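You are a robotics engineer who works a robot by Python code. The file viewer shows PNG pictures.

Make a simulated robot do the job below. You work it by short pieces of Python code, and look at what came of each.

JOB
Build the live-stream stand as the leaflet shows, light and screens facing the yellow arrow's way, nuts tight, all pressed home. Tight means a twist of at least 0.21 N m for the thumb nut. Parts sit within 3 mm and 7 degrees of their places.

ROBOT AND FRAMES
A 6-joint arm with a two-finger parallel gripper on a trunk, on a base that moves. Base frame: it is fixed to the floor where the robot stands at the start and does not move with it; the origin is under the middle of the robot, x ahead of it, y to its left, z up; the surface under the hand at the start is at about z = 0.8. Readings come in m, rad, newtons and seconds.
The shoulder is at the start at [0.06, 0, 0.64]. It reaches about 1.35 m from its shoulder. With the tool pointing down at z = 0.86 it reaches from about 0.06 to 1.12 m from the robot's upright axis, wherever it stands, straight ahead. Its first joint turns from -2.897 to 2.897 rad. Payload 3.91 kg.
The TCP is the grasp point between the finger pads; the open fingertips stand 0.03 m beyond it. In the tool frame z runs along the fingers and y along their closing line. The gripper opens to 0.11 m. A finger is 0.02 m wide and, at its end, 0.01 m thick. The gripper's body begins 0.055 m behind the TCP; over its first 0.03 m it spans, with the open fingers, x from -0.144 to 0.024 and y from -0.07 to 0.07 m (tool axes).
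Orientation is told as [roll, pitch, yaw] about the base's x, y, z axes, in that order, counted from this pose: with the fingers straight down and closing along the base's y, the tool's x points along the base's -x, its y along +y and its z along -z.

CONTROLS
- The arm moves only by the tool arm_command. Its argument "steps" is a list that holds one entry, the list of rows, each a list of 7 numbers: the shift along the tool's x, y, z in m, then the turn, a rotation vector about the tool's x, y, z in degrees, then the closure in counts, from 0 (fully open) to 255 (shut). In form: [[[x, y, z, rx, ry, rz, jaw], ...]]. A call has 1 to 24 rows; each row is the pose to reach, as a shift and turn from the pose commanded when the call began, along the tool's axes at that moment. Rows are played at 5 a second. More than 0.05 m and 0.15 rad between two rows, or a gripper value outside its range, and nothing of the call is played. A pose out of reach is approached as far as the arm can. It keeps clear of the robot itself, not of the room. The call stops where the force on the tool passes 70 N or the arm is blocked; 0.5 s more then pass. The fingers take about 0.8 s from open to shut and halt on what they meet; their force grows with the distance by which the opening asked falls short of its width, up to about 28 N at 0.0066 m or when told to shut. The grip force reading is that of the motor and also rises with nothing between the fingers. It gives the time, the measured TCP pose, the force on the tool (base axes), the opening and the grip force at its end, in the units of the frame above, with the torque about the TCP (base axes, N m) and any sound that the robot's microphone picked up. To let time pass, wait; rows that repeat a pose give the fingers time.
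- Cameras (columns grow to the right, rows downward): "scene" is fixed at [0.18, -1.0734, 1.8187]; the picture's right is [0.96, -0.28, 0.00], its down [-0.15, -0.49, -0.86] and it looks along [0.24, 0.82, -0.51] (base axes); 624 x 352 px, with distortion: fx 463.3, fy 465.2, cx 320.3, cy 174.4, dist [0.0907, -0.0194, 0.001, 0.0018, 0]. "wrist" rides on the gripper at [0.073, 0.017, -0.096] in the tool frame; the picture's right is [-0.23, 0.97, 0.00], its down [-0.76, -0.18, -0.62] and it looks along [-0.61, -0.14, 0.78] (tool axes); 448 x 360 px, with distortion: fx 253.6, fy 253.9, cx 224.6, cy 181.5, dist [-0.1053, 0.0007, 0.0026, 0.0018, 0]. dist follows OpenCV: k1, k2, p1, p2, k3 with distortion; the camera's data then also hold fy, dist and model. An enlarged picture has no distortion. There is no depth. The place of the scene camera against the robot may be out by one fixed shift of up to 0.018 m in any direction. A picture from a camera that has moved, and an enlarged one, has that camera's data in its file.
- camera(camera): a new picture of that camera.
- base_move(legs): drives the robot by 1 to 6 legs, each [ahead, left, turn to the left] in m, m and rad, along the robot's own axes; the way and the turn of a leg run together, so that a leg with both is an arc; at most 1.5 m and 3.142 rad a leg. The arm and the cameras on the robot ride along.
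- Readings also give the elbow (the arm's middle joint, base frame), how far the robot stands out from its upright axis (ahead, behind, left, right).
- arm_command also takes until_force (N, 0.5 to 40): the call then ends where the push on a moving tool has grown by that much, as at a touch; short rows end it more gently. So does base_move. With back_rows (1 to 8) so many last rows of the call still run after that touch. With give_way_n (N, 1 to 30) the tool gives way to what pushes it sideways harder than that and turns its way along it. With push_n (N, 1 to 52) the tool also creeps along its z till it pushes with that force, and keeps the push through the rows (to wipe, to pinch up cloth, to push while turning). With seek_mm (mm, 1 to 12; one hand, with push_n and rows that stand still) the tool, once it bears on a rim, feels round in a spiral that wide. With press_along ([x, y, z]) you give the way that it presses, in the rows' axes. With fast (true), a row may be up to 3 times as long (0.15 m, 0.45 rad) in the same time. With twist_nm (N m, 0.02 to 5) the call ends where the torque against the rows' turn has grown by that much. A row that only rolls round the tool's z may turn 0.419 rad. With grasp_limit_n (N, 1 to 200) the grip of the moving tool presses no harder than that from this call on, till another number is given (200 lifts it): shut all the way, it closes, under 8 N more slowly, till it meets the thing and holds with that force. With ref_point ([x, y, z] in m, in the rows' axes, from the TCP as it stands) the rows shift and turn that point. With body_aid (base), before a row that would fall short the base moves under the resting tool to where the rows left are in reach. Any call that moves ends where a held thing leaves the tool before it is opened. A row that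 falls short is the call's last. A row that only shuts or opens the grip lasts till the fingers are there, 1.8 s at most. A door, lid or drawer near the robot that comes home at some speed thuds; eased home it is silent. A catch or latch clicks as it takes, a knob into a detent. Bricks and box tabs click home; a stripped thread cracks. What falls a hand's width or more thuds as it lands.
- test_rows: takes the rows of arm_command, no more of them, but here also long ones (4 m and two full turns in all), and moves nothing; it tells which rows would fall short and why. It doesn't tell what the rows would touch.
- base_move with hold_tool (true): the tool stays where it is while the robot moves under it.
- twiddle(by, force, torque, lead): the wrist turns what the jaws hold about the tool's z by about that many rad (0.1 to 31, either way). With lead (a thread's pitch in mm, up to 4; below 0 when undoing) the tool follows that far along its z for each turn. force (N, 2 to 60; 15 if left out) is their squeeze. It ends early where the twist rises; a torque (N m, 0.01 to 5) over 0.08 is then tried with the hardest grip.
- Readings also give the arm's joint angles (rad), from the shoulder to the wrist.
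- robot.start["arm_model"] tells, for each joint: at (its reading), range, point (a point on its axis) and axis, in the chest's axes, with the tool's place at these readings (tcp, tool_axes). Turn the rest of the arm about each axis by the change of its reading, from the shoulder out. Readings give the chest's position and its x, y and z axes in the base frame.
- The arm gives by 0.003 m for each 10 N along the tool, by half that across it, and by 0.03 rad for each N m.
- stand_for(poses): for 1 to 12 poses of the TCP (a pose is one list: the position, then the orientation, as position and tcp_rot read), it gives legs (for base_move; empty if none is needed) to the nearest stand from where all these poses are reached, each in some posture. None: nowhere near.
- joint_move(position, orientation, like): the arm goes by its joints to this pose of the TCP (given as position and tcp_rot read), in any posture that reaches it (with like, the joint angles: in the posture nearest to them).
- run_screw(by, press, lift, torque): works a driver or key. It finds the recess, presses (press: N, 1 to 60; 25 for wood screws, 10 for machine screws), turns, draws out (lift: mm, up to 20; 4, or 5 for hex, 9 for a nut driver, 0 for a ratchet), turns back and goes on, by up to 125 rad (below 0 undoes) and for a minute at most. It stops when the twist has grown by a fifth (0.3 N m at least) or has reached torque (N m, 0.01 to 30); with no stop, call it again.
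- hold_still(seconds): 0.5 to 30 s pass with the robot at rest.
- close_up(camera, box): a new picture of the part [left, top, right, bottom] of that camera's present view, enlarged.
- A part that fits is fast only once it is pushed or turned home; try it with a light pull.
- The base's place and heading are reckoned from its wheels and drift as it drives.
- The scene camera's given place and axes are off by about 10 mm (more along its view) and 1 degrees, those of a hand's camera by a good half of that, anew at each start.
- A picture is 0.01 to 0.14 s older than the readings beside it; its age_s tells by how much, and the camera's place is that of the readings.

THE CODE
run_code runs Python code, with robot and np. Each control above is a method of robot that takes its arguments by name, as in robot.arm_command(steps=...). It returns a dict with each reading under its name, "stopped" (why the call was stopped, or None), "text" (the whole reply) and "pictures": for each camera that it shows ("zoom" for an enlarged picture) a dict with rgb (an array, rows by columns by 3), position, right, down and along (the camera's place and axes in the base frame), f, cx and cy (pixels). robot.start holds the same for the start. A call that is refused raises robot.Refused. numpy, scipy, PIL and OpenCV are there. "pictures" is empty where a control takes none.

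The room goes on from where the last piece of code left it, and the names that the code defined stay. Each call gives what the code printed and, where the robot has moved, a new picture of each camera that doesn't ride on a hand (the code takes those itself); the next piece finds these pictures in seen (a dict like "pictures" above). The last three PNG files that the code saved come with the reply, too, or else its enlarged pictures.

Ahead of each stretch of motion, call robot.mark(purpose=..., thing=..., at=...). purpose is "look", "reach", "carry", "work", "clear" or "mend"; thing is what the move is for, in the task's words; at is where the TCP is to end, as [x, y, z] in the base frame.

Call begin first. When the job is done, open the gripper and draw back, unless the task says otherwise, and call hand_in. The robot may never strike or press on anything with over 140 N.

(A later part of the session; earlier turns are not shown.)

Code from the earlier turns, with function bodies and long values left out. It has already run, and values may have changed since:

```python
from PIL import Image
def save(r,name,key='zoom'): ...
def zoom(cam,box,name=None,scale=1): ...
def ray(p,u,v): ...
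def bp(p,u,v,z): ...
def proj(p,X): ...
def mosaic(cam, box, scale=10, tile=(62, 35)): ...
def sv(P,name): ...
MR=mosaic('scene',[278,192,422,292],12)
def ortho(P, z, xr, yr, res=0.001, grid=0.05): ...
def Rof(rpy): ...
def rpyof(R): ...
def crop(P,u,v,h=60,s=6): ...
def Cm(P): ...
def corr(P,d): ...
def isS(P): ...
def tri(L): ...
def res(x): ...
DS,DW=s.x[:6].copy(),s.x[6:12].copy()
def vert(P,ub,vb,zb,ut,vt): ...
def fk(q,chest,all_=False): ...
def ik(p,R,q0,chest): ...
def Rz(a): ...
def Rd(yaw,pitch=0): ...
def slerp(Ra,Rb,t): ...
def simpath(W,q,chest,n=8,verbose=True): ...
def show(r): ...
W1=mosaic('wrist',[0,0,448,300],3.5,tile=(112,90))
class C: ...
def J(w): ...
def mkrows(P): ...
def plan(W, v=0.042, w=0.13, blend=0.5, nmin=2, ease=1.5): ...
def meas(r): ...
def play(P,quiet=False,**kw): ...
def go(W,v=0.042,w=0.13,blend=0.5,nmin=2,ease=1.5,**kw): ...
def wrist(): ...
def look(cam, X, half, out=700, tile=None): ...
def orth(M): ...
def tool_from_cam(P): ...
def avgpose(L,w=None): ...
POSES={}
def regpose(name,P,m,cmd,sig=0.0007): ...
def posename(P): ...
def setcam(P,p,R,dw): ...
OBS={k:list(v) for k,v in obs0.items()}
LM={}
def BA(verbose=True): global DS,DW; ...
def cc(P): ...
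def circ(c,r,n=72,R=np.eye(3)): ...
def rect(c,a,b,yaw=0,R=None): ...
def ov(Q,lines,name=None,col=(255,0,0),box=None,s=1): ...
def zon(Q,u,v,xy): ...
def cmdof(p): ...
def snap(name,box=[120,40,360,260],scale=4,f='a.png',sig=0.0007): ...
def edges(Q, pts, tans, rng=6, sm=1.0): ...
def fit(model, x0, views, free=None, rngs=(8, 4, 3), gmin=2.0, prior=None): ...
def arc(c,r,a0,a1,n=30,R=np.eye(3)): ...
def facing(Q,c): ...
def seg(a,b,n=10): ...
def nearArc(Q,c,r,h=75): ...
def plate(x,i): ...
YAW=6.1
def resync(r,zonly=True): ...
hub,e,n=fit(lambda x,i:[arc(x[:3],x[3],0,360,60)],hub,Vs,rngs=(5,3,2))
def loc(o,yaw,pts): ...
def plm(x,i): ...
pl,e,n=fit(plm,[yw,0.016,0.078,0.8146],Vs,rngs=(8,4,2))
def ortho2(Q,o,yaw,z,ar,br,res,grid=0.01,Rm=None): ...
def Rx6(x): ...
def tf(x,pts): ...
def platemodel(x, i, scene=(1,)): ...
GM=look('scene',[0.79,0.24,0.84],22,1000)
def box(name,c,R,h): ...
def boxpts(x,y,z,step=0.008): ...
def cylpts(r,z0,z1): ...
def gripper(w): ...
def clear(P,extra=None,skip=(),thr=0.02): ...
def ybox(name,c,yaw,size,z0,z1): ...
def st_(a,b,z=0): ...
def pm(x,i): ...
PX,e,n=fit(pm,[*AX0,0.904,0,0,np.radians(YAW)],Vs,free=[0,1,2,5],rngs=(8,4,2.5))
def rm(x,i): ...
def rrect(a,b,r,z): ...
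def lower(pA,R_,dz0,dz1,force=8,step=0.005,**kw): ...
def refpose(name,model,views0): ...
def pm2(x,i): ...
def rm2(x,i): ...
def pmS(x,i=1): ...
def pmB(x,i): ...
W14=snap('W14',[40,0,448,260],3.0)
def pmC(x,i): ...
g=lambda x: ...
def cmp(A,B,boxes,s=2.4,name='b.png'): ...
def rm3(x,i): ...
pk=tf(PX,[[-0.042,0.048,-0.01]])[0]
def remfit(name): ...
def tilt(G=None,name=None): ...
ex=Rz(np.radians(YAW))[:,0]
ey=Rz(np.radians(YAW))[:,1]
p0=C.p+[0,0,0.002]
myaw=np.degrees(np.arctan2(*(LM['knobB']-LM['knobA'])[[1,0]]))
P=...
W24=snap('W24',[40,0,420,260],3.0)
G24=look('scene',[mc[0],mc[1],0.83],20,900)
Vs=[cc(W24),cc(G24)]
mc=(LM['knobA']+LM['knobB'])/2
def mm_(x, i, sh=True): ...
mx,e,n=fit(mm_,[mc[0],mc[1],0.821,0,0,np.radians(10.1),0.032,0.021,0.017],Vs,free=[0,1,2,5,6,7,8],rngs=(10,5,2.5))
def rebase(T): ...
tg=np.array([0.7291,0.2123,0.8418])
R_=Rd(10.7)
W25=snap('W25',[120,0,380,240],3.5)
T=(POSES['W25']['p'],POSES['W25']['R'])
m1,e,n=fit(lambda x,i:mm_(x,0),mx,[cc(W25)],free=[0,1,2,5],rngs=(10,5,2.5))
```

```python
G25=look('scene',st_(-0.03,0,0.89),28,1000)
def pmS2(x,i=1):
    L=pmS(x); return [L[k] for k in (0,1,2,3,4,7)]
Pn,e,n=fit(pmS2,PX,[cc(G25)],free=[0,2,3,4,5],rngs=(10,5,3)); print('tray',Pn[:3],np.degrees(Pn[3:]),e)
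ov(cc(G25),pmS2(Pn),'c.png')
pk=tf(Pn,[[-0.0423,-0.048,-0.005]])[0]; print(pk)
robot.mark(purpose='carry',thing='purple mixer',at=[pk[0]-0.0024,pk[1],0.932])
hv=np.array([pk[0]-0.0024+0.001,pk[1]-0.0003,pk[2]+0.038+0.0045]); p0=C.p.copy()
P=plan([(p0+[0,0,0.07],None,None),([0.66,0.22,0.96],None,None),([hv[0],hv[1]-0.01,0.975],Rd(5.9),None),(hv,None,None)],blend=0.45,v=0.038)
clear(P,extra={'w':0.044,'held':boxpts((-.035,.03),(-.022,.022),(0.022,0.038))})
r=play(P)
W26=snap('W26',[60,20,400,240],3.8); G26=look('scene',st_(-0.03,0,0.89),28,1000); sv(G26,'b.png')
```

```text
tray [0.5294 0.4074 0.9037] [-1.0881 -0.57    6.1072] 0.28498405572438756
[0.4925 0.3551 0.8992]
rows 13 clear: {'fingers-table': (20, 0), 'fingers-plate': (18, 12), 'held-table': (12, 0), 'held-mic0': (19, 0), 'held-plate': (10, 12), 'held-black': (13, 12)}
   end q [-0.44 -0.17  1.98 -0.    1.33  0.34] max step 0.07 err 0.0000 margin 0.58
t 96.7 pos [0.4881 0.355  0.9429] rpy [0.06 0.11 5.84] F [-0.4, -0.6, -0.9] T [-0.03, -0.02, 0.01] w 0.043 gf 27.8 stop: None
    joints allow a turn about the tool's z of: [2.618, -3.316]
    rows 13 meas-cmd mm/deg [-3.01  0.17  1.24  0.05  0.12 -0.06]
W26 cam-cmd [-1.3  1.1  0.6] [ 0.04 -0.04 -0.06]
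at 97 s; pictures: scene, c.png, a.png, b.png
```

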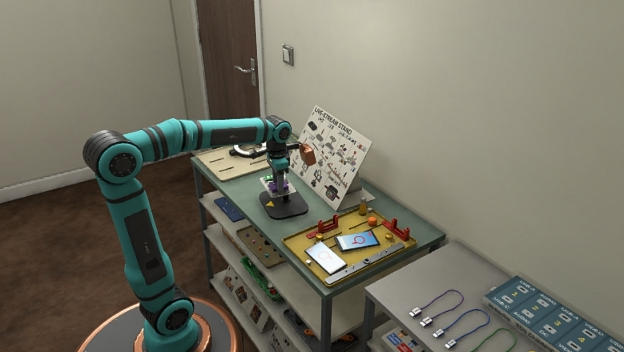

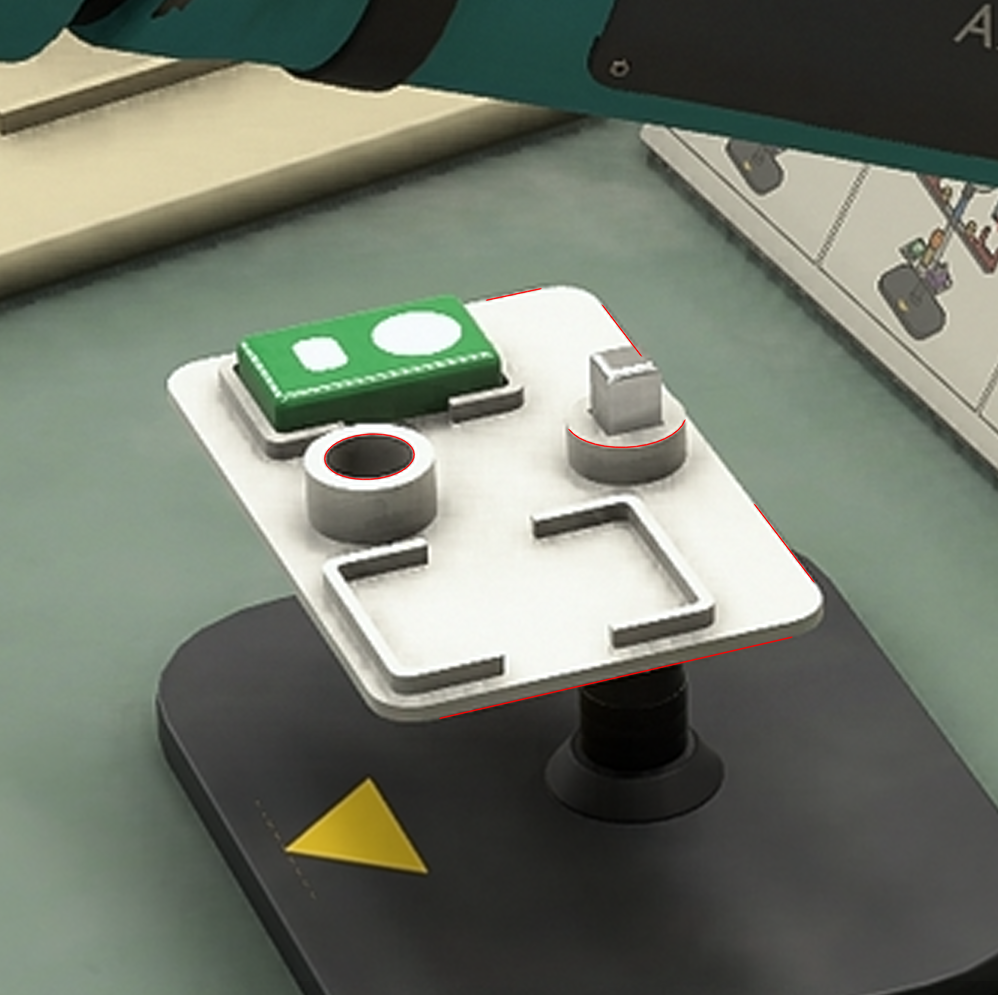

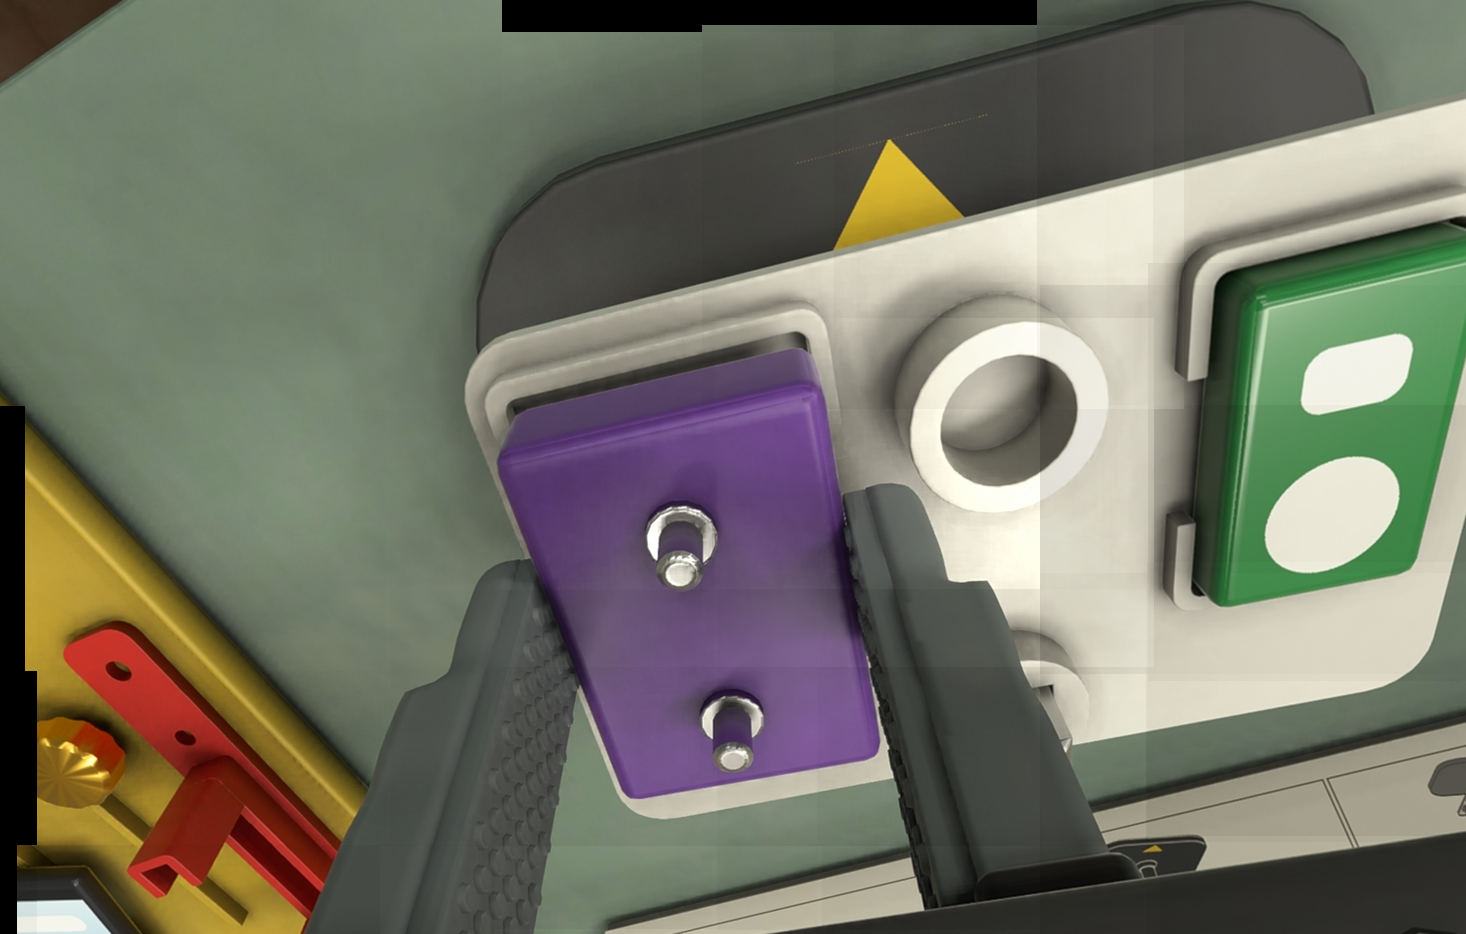

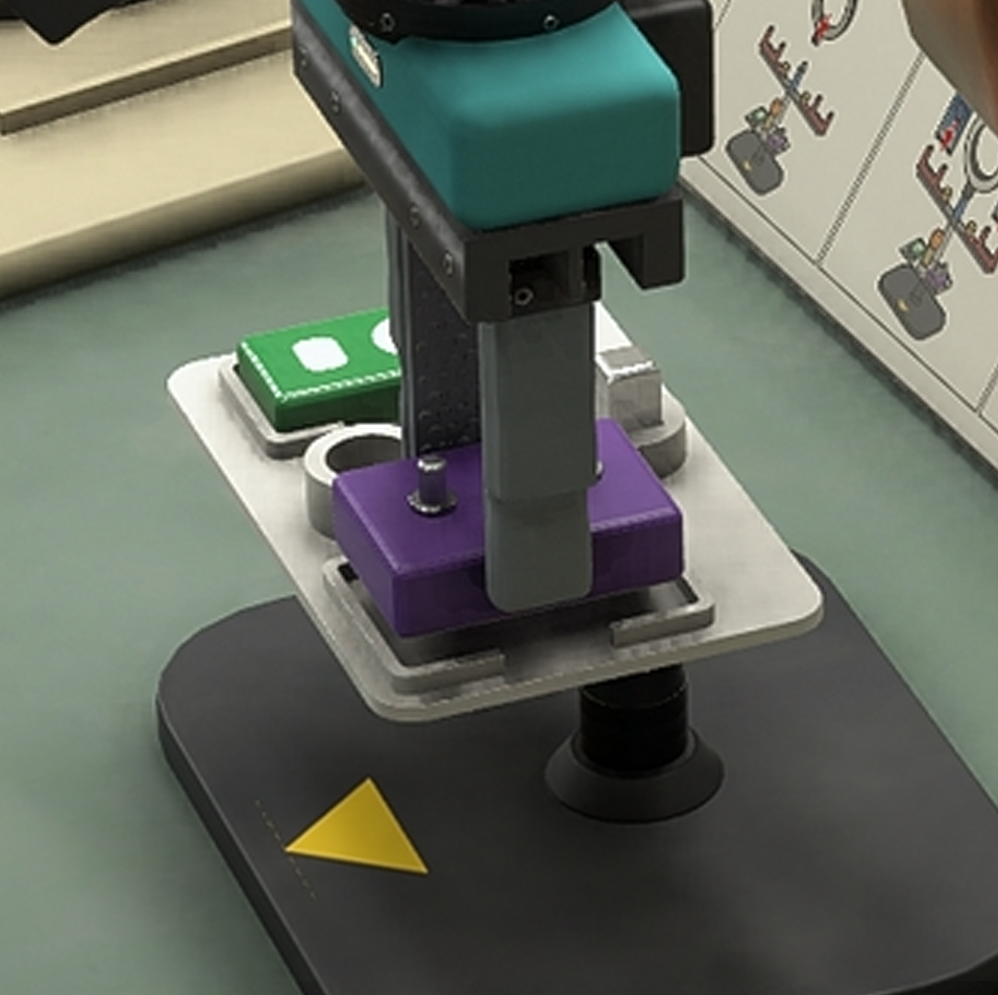

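```python
def pocket(x,i):
    # x: middle of the wall tops; x[6], x[7] inner half sizes
    a,b=x[6:8]
    if i==1: L=[seg([s*a,-b+0.004,0],[s*a,b-0.004,0],14) for s in(-1,1)]+[seg([s*0.015,t*b,0],[s*(a-0.004),t*b,0],8) for s in(-1,1) for t in(-1,1)]
    else: L=[seg([-a,-b+0.004,0],[-a,b-0.004,0],14),seg([-a-0.0028,-b+0.004,0],[-a-0.0028,b-0.004,0],14),seg([-a+0.001,b+0.0028,0],[-a+0.008,b+0.0028,0],6),seg([-a+0.001,-b-0.0028,0],[-a+0.006,-b-0.0028,0],6)]
    return [tf(x,l) for l in L]
pc=tf(Pn,[[-0.0423,-0.048,-0.0055]])[0]
Ks,e,n=fit(lambda x,i:pocket(x,1),[*pc,*Pn[3:6],0.0328,0.0227],[cc(G25)],free=[0,2,6,7],rngs=(4,2.5)); print('pocket by scene',Ks[:3],Ks[6:],e)
ov(cc(G25),pocket(Ks,1),'c.png',box=[300,470,740,720],s=2.5)
# mixer pocket measured in the earlier top-down wrist view
Image.fromarray(ortho2(cc(W1),hub,pl[0],0.8195,(-0.082,-0.002),(-0.078,-0.018),0.0001,grid=0.005)).save('a.png')
def pmW(x,i):
    L=[arc([-0.058,0,0.004],0.0095,0,360,40),seg([-0.0803,-0.06,-0.014],[-0.0803,0.06,-0.014],30),seg([0.018,0.03,-0.01],[0.018,0.06,-0.01],12),seg([0.018,-0.062,-0.01],[0.018,-0.035,-0.01],10),seg([-0.065,-0.0777,-0.01],[-0.05,-0.0777,-0.01],8),seg([-0.015,0.0777,-0.01],[0.005,0.0777,-0.01],8)]
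    return [tf(x,l) for l in L]
Qw=cc(W26); T=(POSES['W26']['p'],POSES['W26']['R'])
Pw,e,n=fit(pmW,Pn,[Qw],free=[0,1,2,5],rngs=(12,6,3)); print('tray by wrist',Pw[:3],np.degrees(Pw[5]),e)
mw,e,n=fit(lambda x,i:mm_(x,0),[*(T[0]+[0.0024,0.0002,-0.0215]),0,0,np.radians(5.85),*mx[6:]],[Qw],free=[0,1,2,5],rngs=(12,5,2.5)); print('mixer by wrist',mw[:3],np.degrees(mw[5]),e)
Kw=np.r_[tf(Pw,[[-0.0423,-0.048,-0.0055]])[0],Pw[3:6],Ks[6:]]
Kw,e,n=fit(pocket,Kw,[Qw],free=[0,1],rngs=(4,2.5)); print('pocket by wrist',Kw[:3],e,'pocket-mixer',Kw[:3]-mw[:3])
ms=mw.copy(); ms[:3]+=Pn[:3]-Pw[:3]
def mmS(x,i):
    a,b,h=x[6:9]
    L=[seg([-a,-b+0.005,-h+0.0005],[-a,b-0.005,-h+0.0005],12),seg([-a+0.004,-b,-h+0.0005],[-0.018,-b,-h+0.0005],8),seg([0.014,-b,-h+0.0005],[a-0.004,-b,-h+0.0005],8),seg([a-0.0002,-b+0.0008,-0.004],[a-0.0002,-b+0.0008,-h+0.003],8),seg([-a+0.0002,b-0.0008,-0.004],[-a+0.0002,b-0.0008,-h+0.003],8),seg([a-0.0003,-b+0.005,-0.0006],[a-0.0003,b-0.005,-0.0006],12)]
    return [tf(x,l) for l in L]
ms,e,n=fit(mmS,ms,[cc(G26)],free=[0,2,6],rngs=(6,3)); print('mixer by scene',ms[:3],ms[6],e,'pocket-mixer',Ks[:3]-ms[:3])
ov(Qw,pocket(Kw,0)+mm_(mw,0)+pmW(Pw,0),'b.png',box=[420,240,1150,850],s=1.6)
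```

```text
pocket by scene [0.4933 0.3551 0.8982] [0.0328 0.0242] 0.18736507932321403
tray by wrist [0.5294 0.4068 0.9037] 6.053925255671764 0.47953229698860433
mixer by wrist [0.4911 0.3558 0.9217] 5.917932283396894 0.2852633806829259
pocket by wrist [0.4929 0.3548 0.8987] 0.3020259810069357 pocket-mixer [ 0.0018 -0.001  -0.0229]
mixer by scene [0.4914 0.3564 0.9207] 0.031627271146651766 0.8116783565706872 pocket-mixer [ 0.0018 -0.0013 -0.0225]
at 97 s; pictures: c.png, a.png, b.png
```

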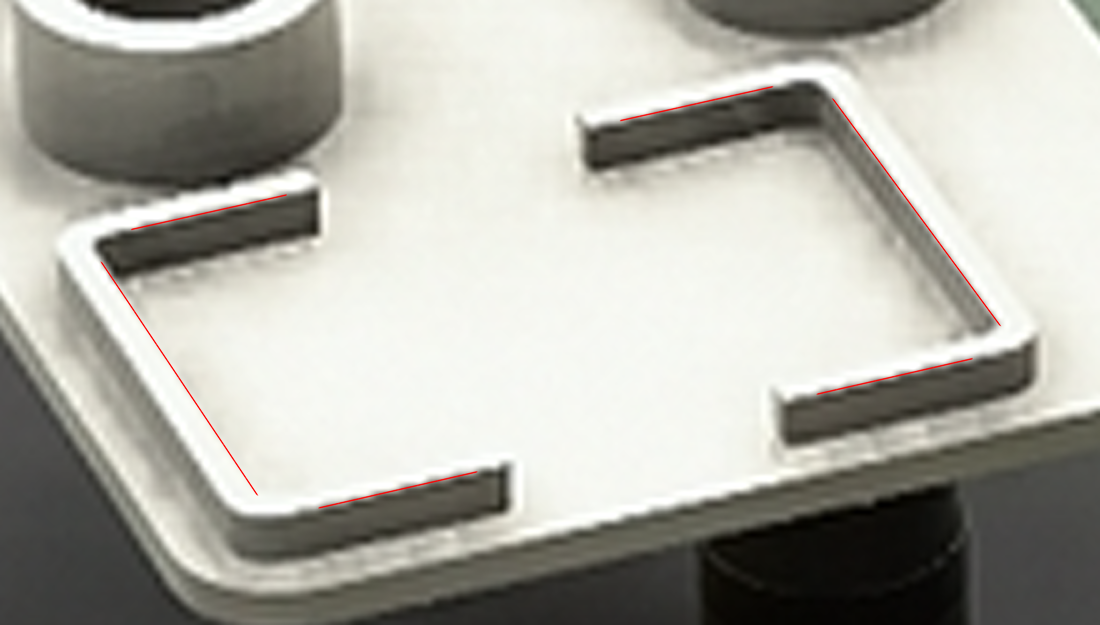

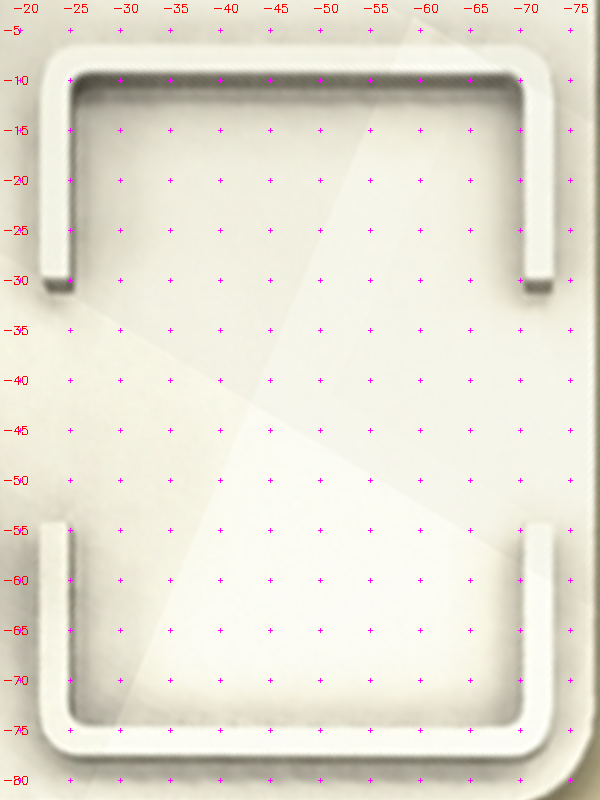

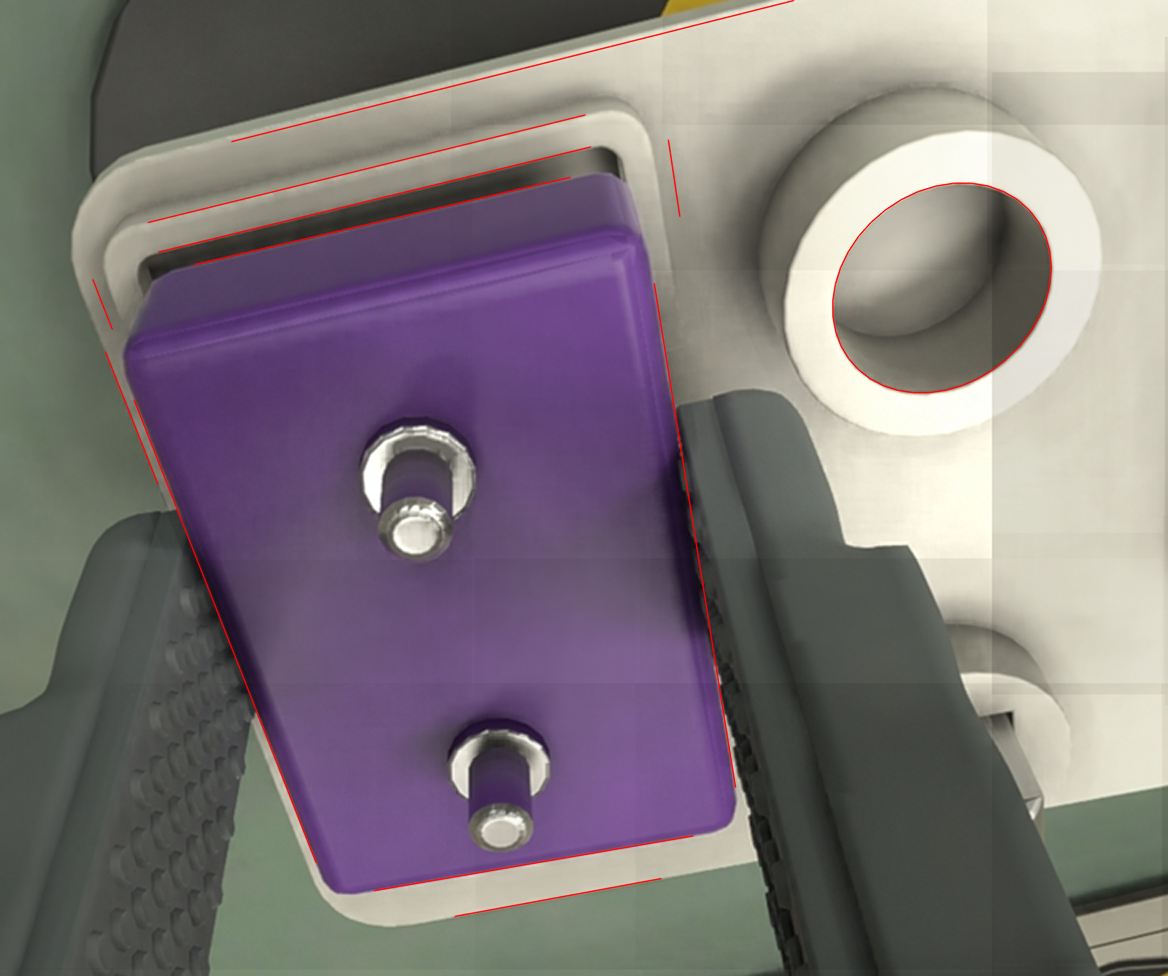

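```python
pA=C.p+[0.0015,-0.001,0]; R_=Rz(np.radians(0.15))@C.R
r=play([(pA+[0,0,-z],R_,255) for z in [0.002,0.004,0.005,0.006,0.007,0.008,0.009,0.010,0.011,0.012,0.013,0.014]],until_force=2.5)
if r['stopped']: print(resync(r,False))
def mixfit(name):
    W=snap(name,[60,20,400,240],3.8,f=None); Qw=cc(W); T=(POSES[name]['p'],POSES[name]['R'])
    Pw,e,n=fit(pmW,Pn,[Qw],free=[0,1,2,5],rngs=(12,6,3)); print('tray by wrist',Pw[:3],np.degrees(Pw[5]),e)
    mw,e,n=fit(lambda x,i:mm_(x,0)[1:]+[tf(x,arc([s*0.016,0,0.001],0.0047,0,360,30)[k]) for s in(-1,1) for k in(slice(0,1),) if False],[*(T[0]+[0.0024,0.0002,-0.0215]),0,0,np.radians(5.95),*mx[6:]],[Qw],free=[0,1,5],rngs=(12,5,2.5)); print('mixer by wrist',mw[:3],np.degrees(mw[5]),e)
    Kw=np.r_[tf(Pw,[[-0.0423,-0.048,-0.0055]])[0],Pw[3:6],0.0328,0.0228]
    Kw,e,n=fit(pocket,Kw,[Qw],free=[0,1],rngs=(4,2.5)); print('pocket-mixer',Kw[:3]-mw[:3],e)
    ov(Qw,pocket(Kw,0)+mm_(mw,0),'a.png',box=[420,240,1150,850],s=1.5); POSES.pop(name)
    G=look('scene',st_(-0.042,-0.04,0.9),14,800); sv(G,'b.png')
mixfit('W27')
```

```text
t 98.5 pos [0.4918 0.354  0.9366] rpy [0.06 0.   5.84] F [-0.2, -0.2, 0.2] T [-0.01, -0.03, -0.03] w 0.043 gf 27.5 stop: stopped in row 7: the force on the tool changed by as much as was asked; the commanded pose now lies on the row's line, as far along as the tool got
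    joints allow a turn about the tool's z of: [2.618, -3.316] | stopped in row 7: the force on the tool changed by as much as was asked; the commanded pose now lies on the row's line, as far along as the tool got
    rows 12 meas-cmd mm/deg [-0.81  0.17  8.94  0.06  0.01 -0.21]
[0.4919 0.3543 0.9372]
W27 cam-cmd [0.1 0.3 0.6] [ 0.08 -0.02 -0.18]
tray by wrist [0.5298 0.4045 0.9048] 4.626585968853465 0.4745738345578012
mixer by wrist [0.4947 0.3547 0.9157] 5.760574871315151 0.25197750743163794
pocket-mixer [-0.0037 -0.0014 -0.0159] 0.9238306823151925
at 99 s; pictures: scene, a.png, b.png
```

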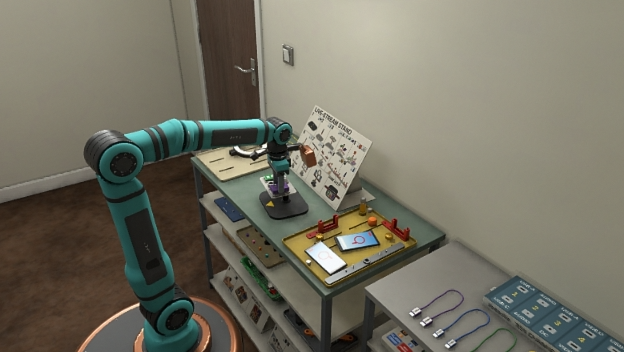

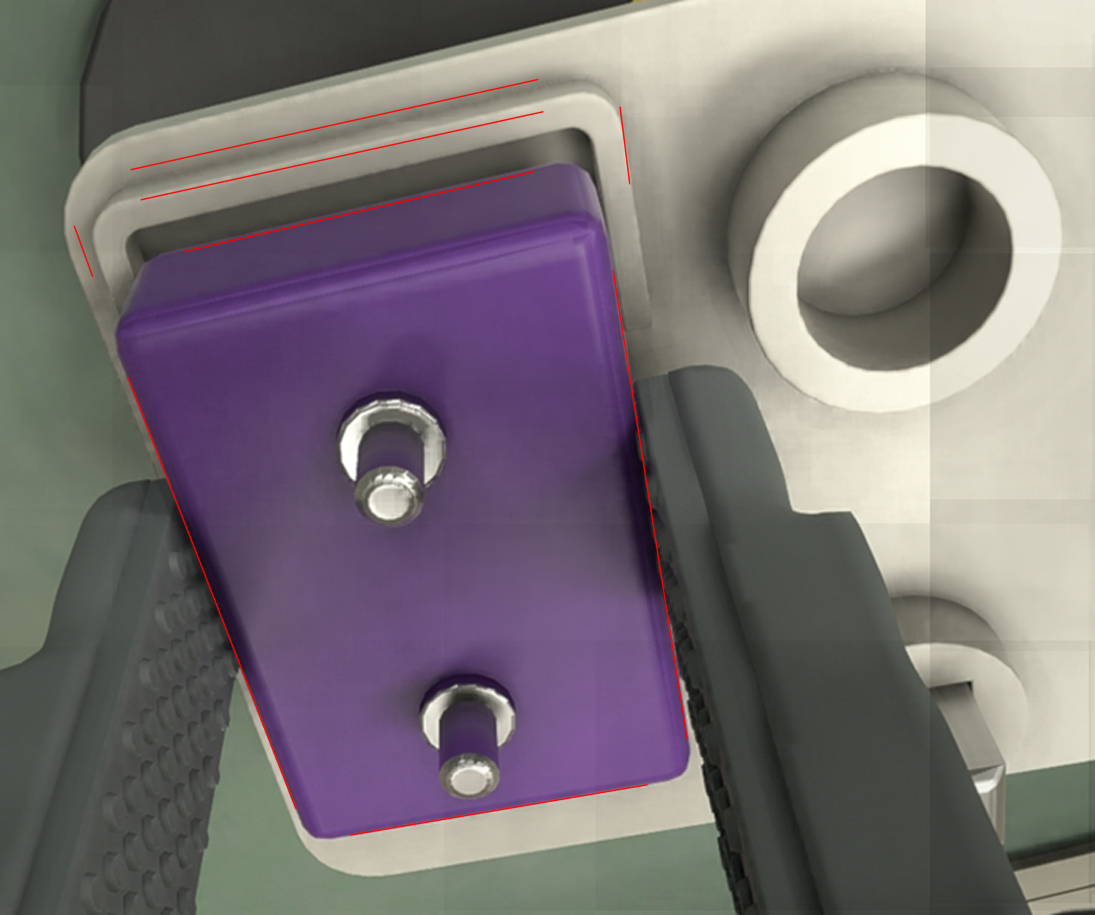

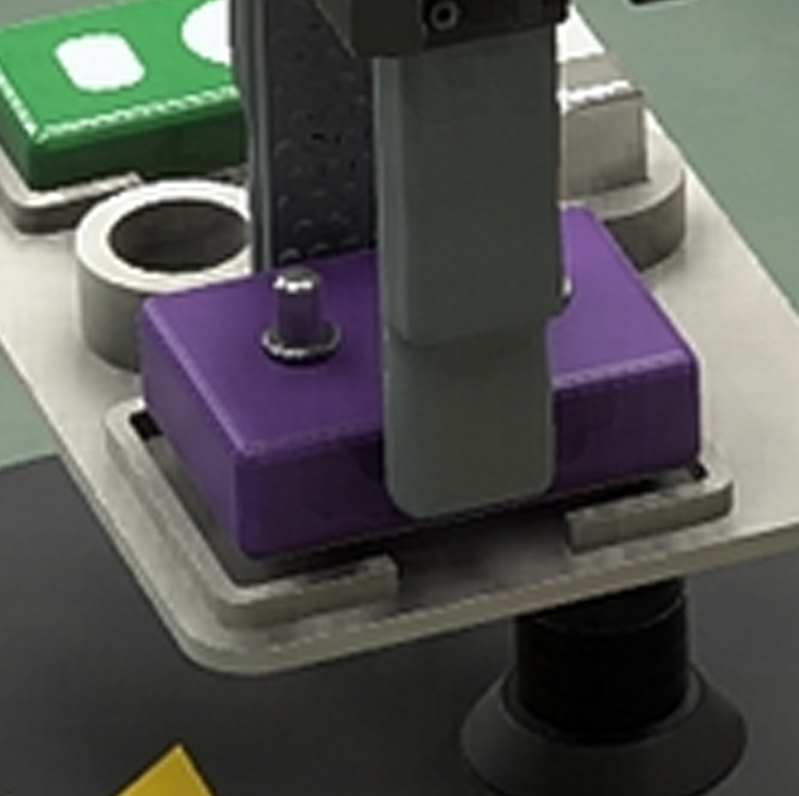

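```python
p0=C.p.copy()
r=play([(p0-ex*d-ey*0.0002,C.R,255) for d in (0.0006,0.0011,0.0015,0.0018,0.0018,0.0018,0.0018,0.0018)],push_n=3); print(resync(r,False))
W=mosaic('wrist',[170,70,330,220],6); sv(W,'a.png'); G=look('scene',st_(-0.042,-0.04,0.9),14,800); sv(G,'b.png')
```

```text
t 100.3 pos [0.4905 0.3523 0.935 ] rpy [0.06 0.17 5.84] F [-1.9, 1.1, 0.8] T [0.01, 0.06, 0.03] w 0.043 gf 28.2 stop: None
    mean force: [-0.18, 0.39, 0.35] | joints allow a turn about the tool's z of: [2.618, -3.316]
    rows 8 meas-cmd mm/deg [ 0.29 -1.68 -2.1   0.04  0.18 -0.21]
[0.4905 0.3538 0.9355]
at 100 s; pictures: scene, a.png, b.png
```

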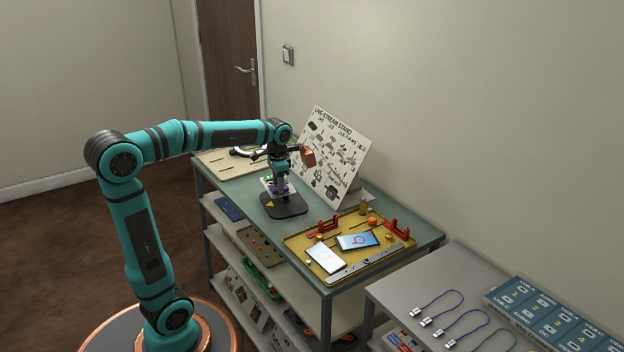

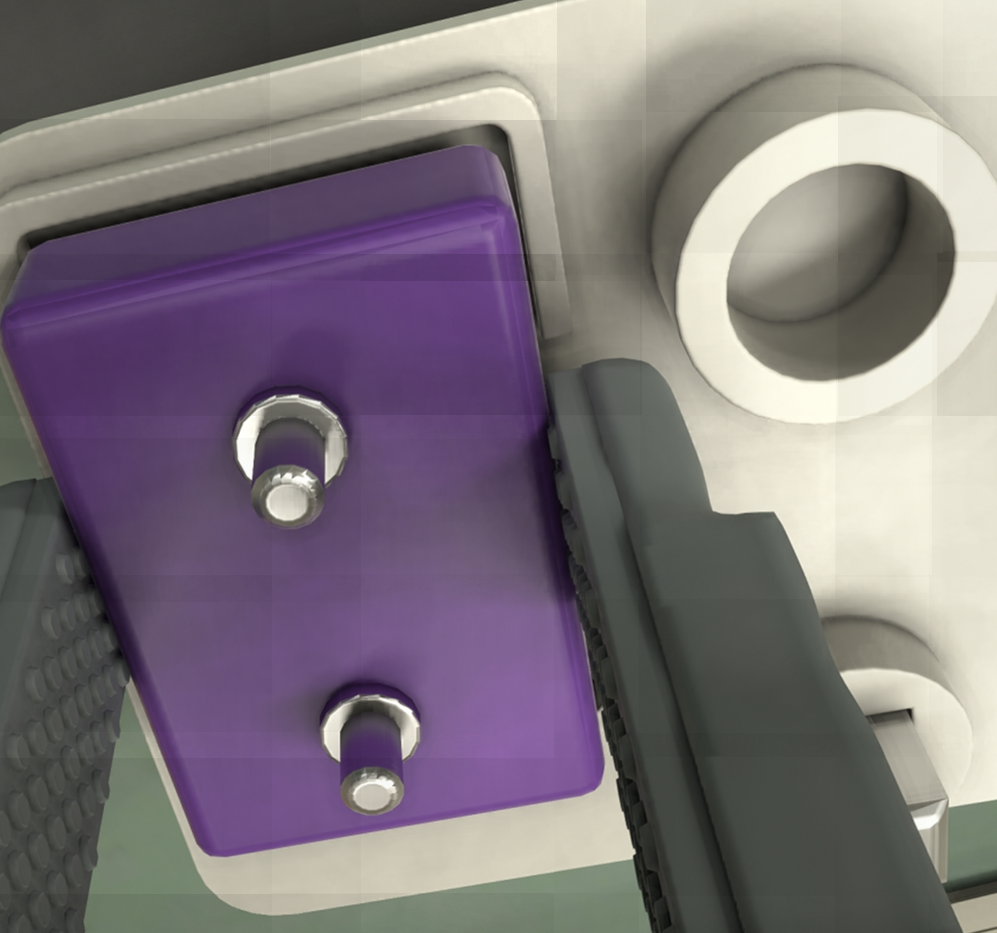

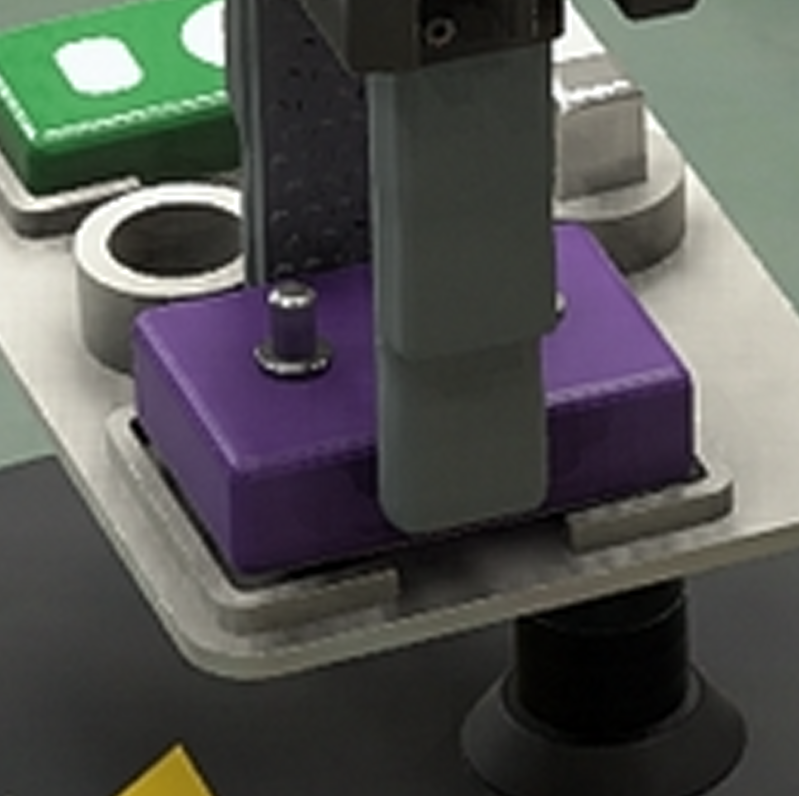

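```python
p0=C.p.copy()
r=play([(p0-ex*0.0003+ey*0.0001,C.R,255)]*9,push_n=4.5); print(resync(r,False))
W=mosaic('wrist',[170,70,330,220],6); sv(W,'a.png'); G=look('scene',st_(-0.042,-0.04,0.9),14,800); sv(G,'b.png')
```

```text
t 102.5 pos [0.489  0.3539 0.9337] rpy [0.06 0.11 5.79] F [1.5, 1.0, 1.6] T [-0.01, 0.04, -0.02] w 0.043 gf 28.0 stop: None
    mean force: [0.93, 0.46, 1.7] | joints allow a turn about the tool's z of: [2.618, -3.316]
    rows 9 meas-cmd mm/deg [-1.5   0.21 -1.54  0.05  0.12 -0.26]
[0.4903 0.3539 0.9327]
at 102 s; pictures: scene, a.png, b.png
```

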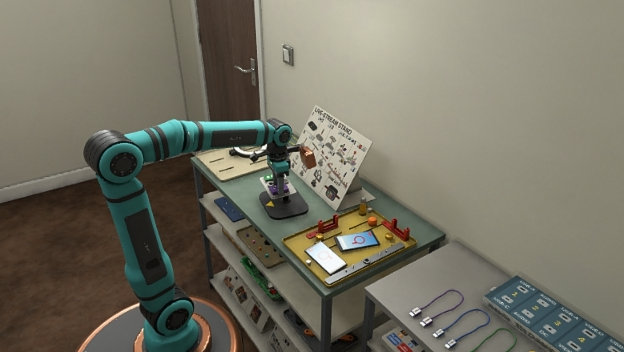

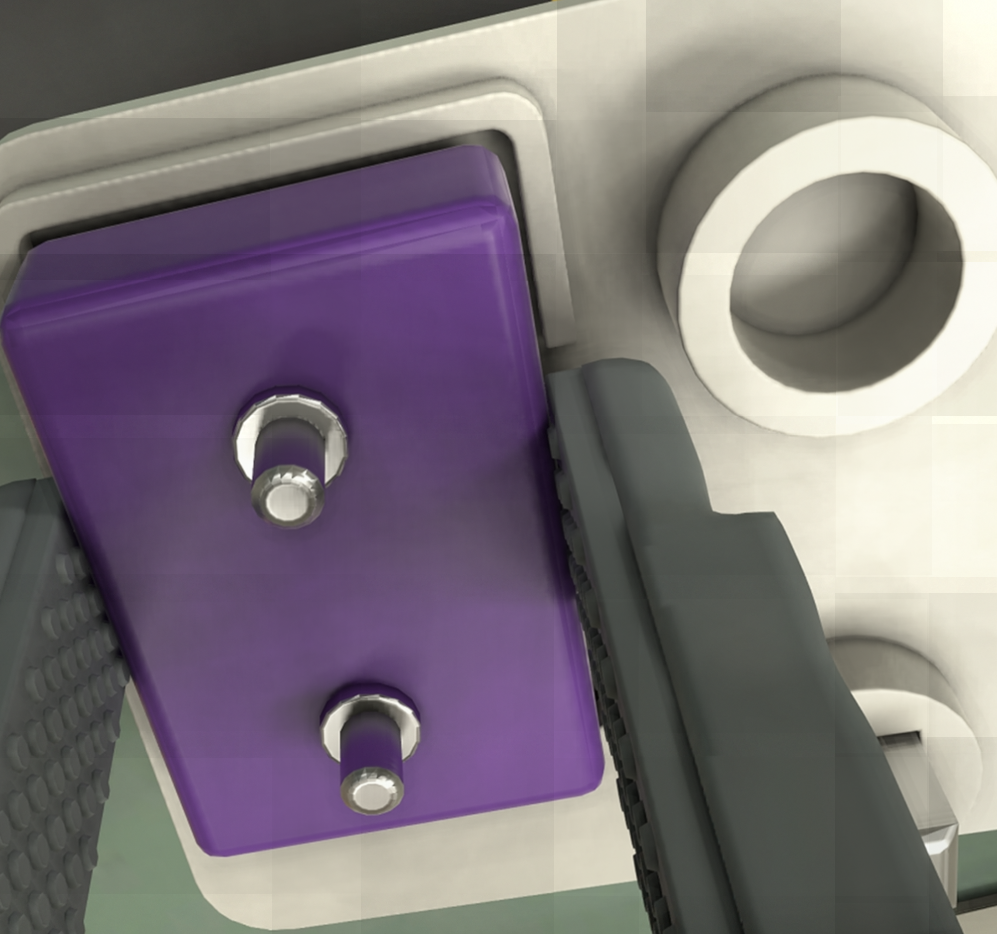

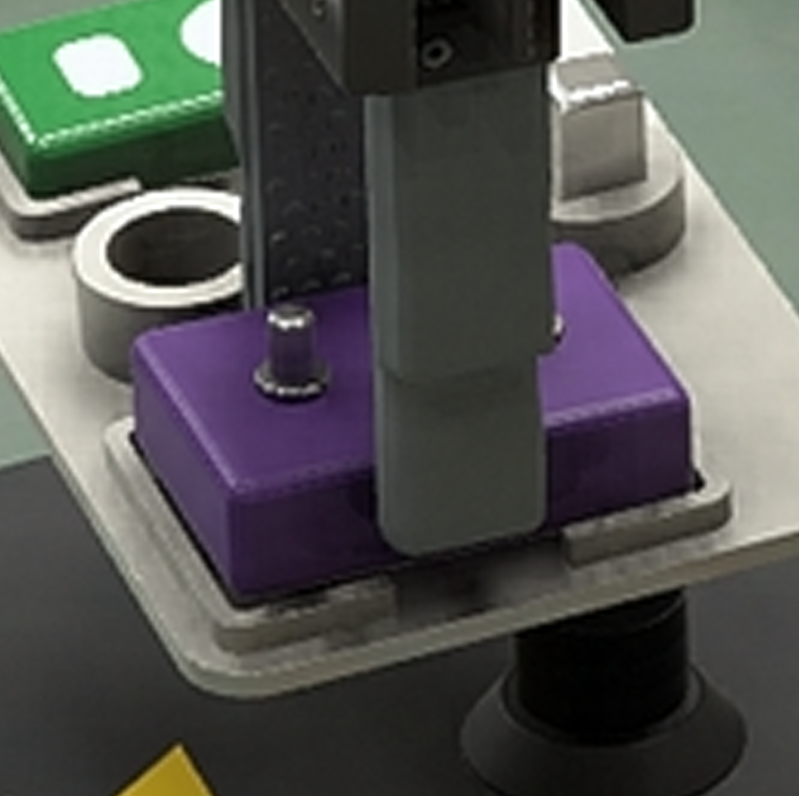

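```python
p0=C.p.copy()
r=play([(p0+ex*0.0004+ey*0.0003,C.R,255)]*8,push_n=2.5); print(resync(r,False))
W=mosaic('wrist',[170,70,330,220],6); sv(W,'a.png'); G=look('scene',st_(-0.042,-0.04,0.9),14,800); sv(G,'b.png')
```

```text
t 104.3 pos [0.4892 0.3542 0.9334] rpy [ 0.11 -0.17  5.84] F [0.9, 1.9, 0.9] T [0.11, -0.04, 0.02] w 0.043 gf 28.1 stop: None
    mean force: [0.4, -0.16, 1.81] | joints allow a turn about the tool's z of: [2.618, -3.316]
    rows 8 meas-cmd mm/deg [-1.24  0.07  1.19  0.13 -0.16 -0.21]
[0.4902 0.3543 0.9325]
at 104 s; pictures: scene, a.png, b.png
```

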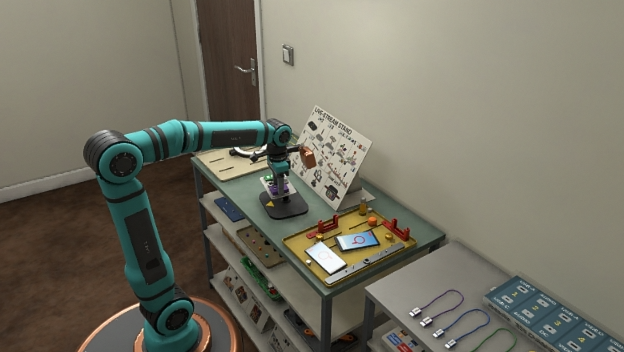

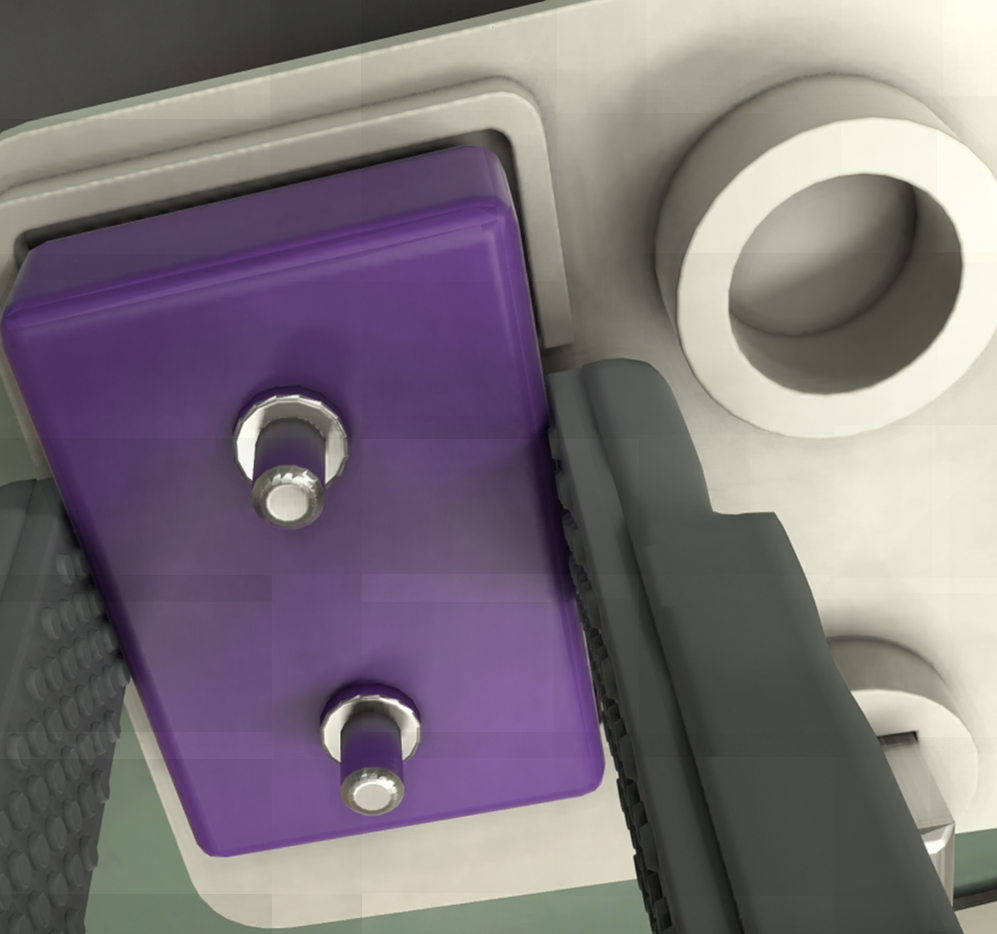

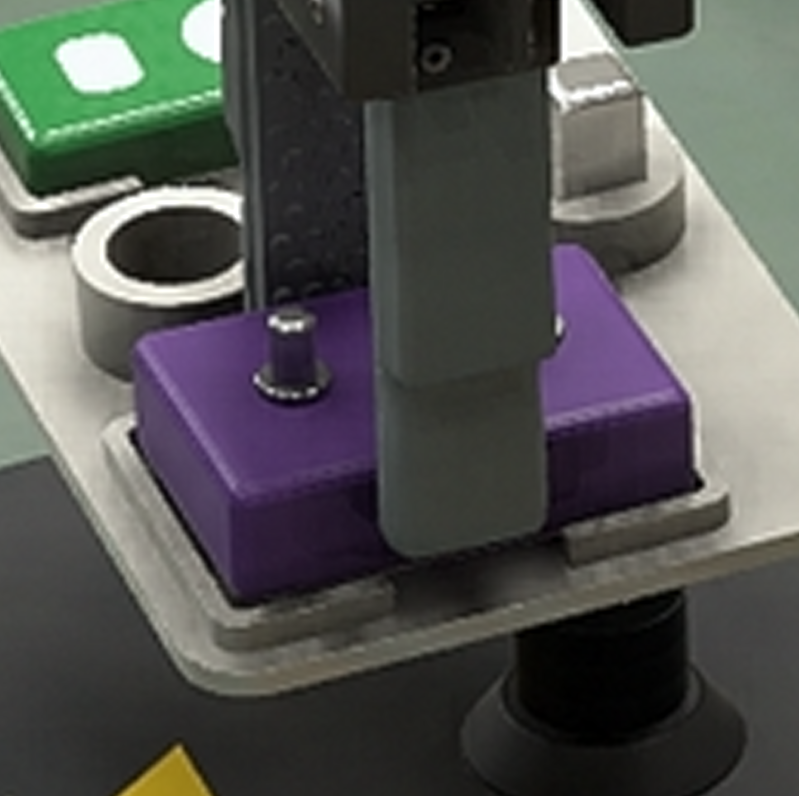

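```python
W28=snap('W28',[60,20,400,240],3.8,f=None); G28=look('scene',st_(-0.03,0,0.89),28,1000)
Qw=cc(W28); Qs=cc(G28); T=(POSES['W28']['p'],POSES['W28']['R'])
def pmD(x,i):
    if i==0: L=[arc([-0.058,0,0.004],0.0095,0,360,40),seg([-0.0797,-0.06,-0.014],[-0.0797,0.06,-0.014],30),seg([0.018,0.03,-0.01],[0.018,0.06,-0.01],12),seg([0.018,-0.062,-0.01],[0.018,-0.04,-0.01],10),seg([-0.068,-0.0777,-0.01],[-0.058,-0.0777,-0.01],5),seg([-0.015,0.0777,-0.01],[0.005,0.0777,-0.01],8)]
    else: L=[arc([-0.058,0,0.004],0.0095,100,280,20),seg([0.018,-0.065,-0.01],[0.018,-0.03,-0.01],15),seg([-0.07,-0.0777,-0.014],[0.008,-0.0777,-0.014],25),seg([-0.0797,0.06,-0.014],[-0.0797,-0.06,-0.014],30),seg([-0.072,0.0777,-0.01],[-0.066,0.0777,-0.01],4)]
    return [tf(x,l) for l in L]
x0=Pn.copy(); x0[3:5]=np.radians([1.0,-2.2])
Pd,e,n=fit(pmD,x0,[Qw,Qs],rngs=(14,8,4,3)); print('tray',Pd[:3],np.degrees(Pd[3:]),e)
md,e,n=fit(lambda x,i:(mm_(x,0) if i==0 else mmS(x,1)[3:]),[*(T[0]+[0.0024,0.0002,-0.0215]),0,0,np.radians(5.85),*mx[6:]],[Qw,Qs],free=[0,1,2,3,4,5],rngs=(10,5,2.5)); print('mixer',md[:3],np.degrees(md[3:6]),e)
for sa in(-1,1):
    for sb in(-1,1):
        c=tf(md,[[sa*0.032,sb*0.022,-0.016]])[0]; print(sa,sb,np.round((Rx6(Pd).T@(c-Pd[:3])-[-0.0423+sa*0.032,-0.048+sb*0.022,-0.01])*1000,1))
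ov(Qw,pmD(Pd,0)+mm_(md,0),'a.png'); ov(Qs,pmD(Pd,1)+mmS(md,1),'b.png')
```

```text
W28 cam-cmd [ 1.1  0.4 -0.6] [ 0.11 -0.18 -0.29]
tray [0.5281 0.4057 0.9058] [ 2.1739 -3.912   5.7026] 0.6845028259869064
mixer [0.4915 0.3543 0.9107] [ 0.8132 -3.851   6.7269] 0.8000936633147482
-1 -1 [ 1.5 -0.1  4.1]
-1 1 [ 0.8 -0.2  3.1]
1 -1 [1.5 1.  4. ]
1 1 [0.7 1.  3. ]
at 104 s; pictures: a.png, b.png
```

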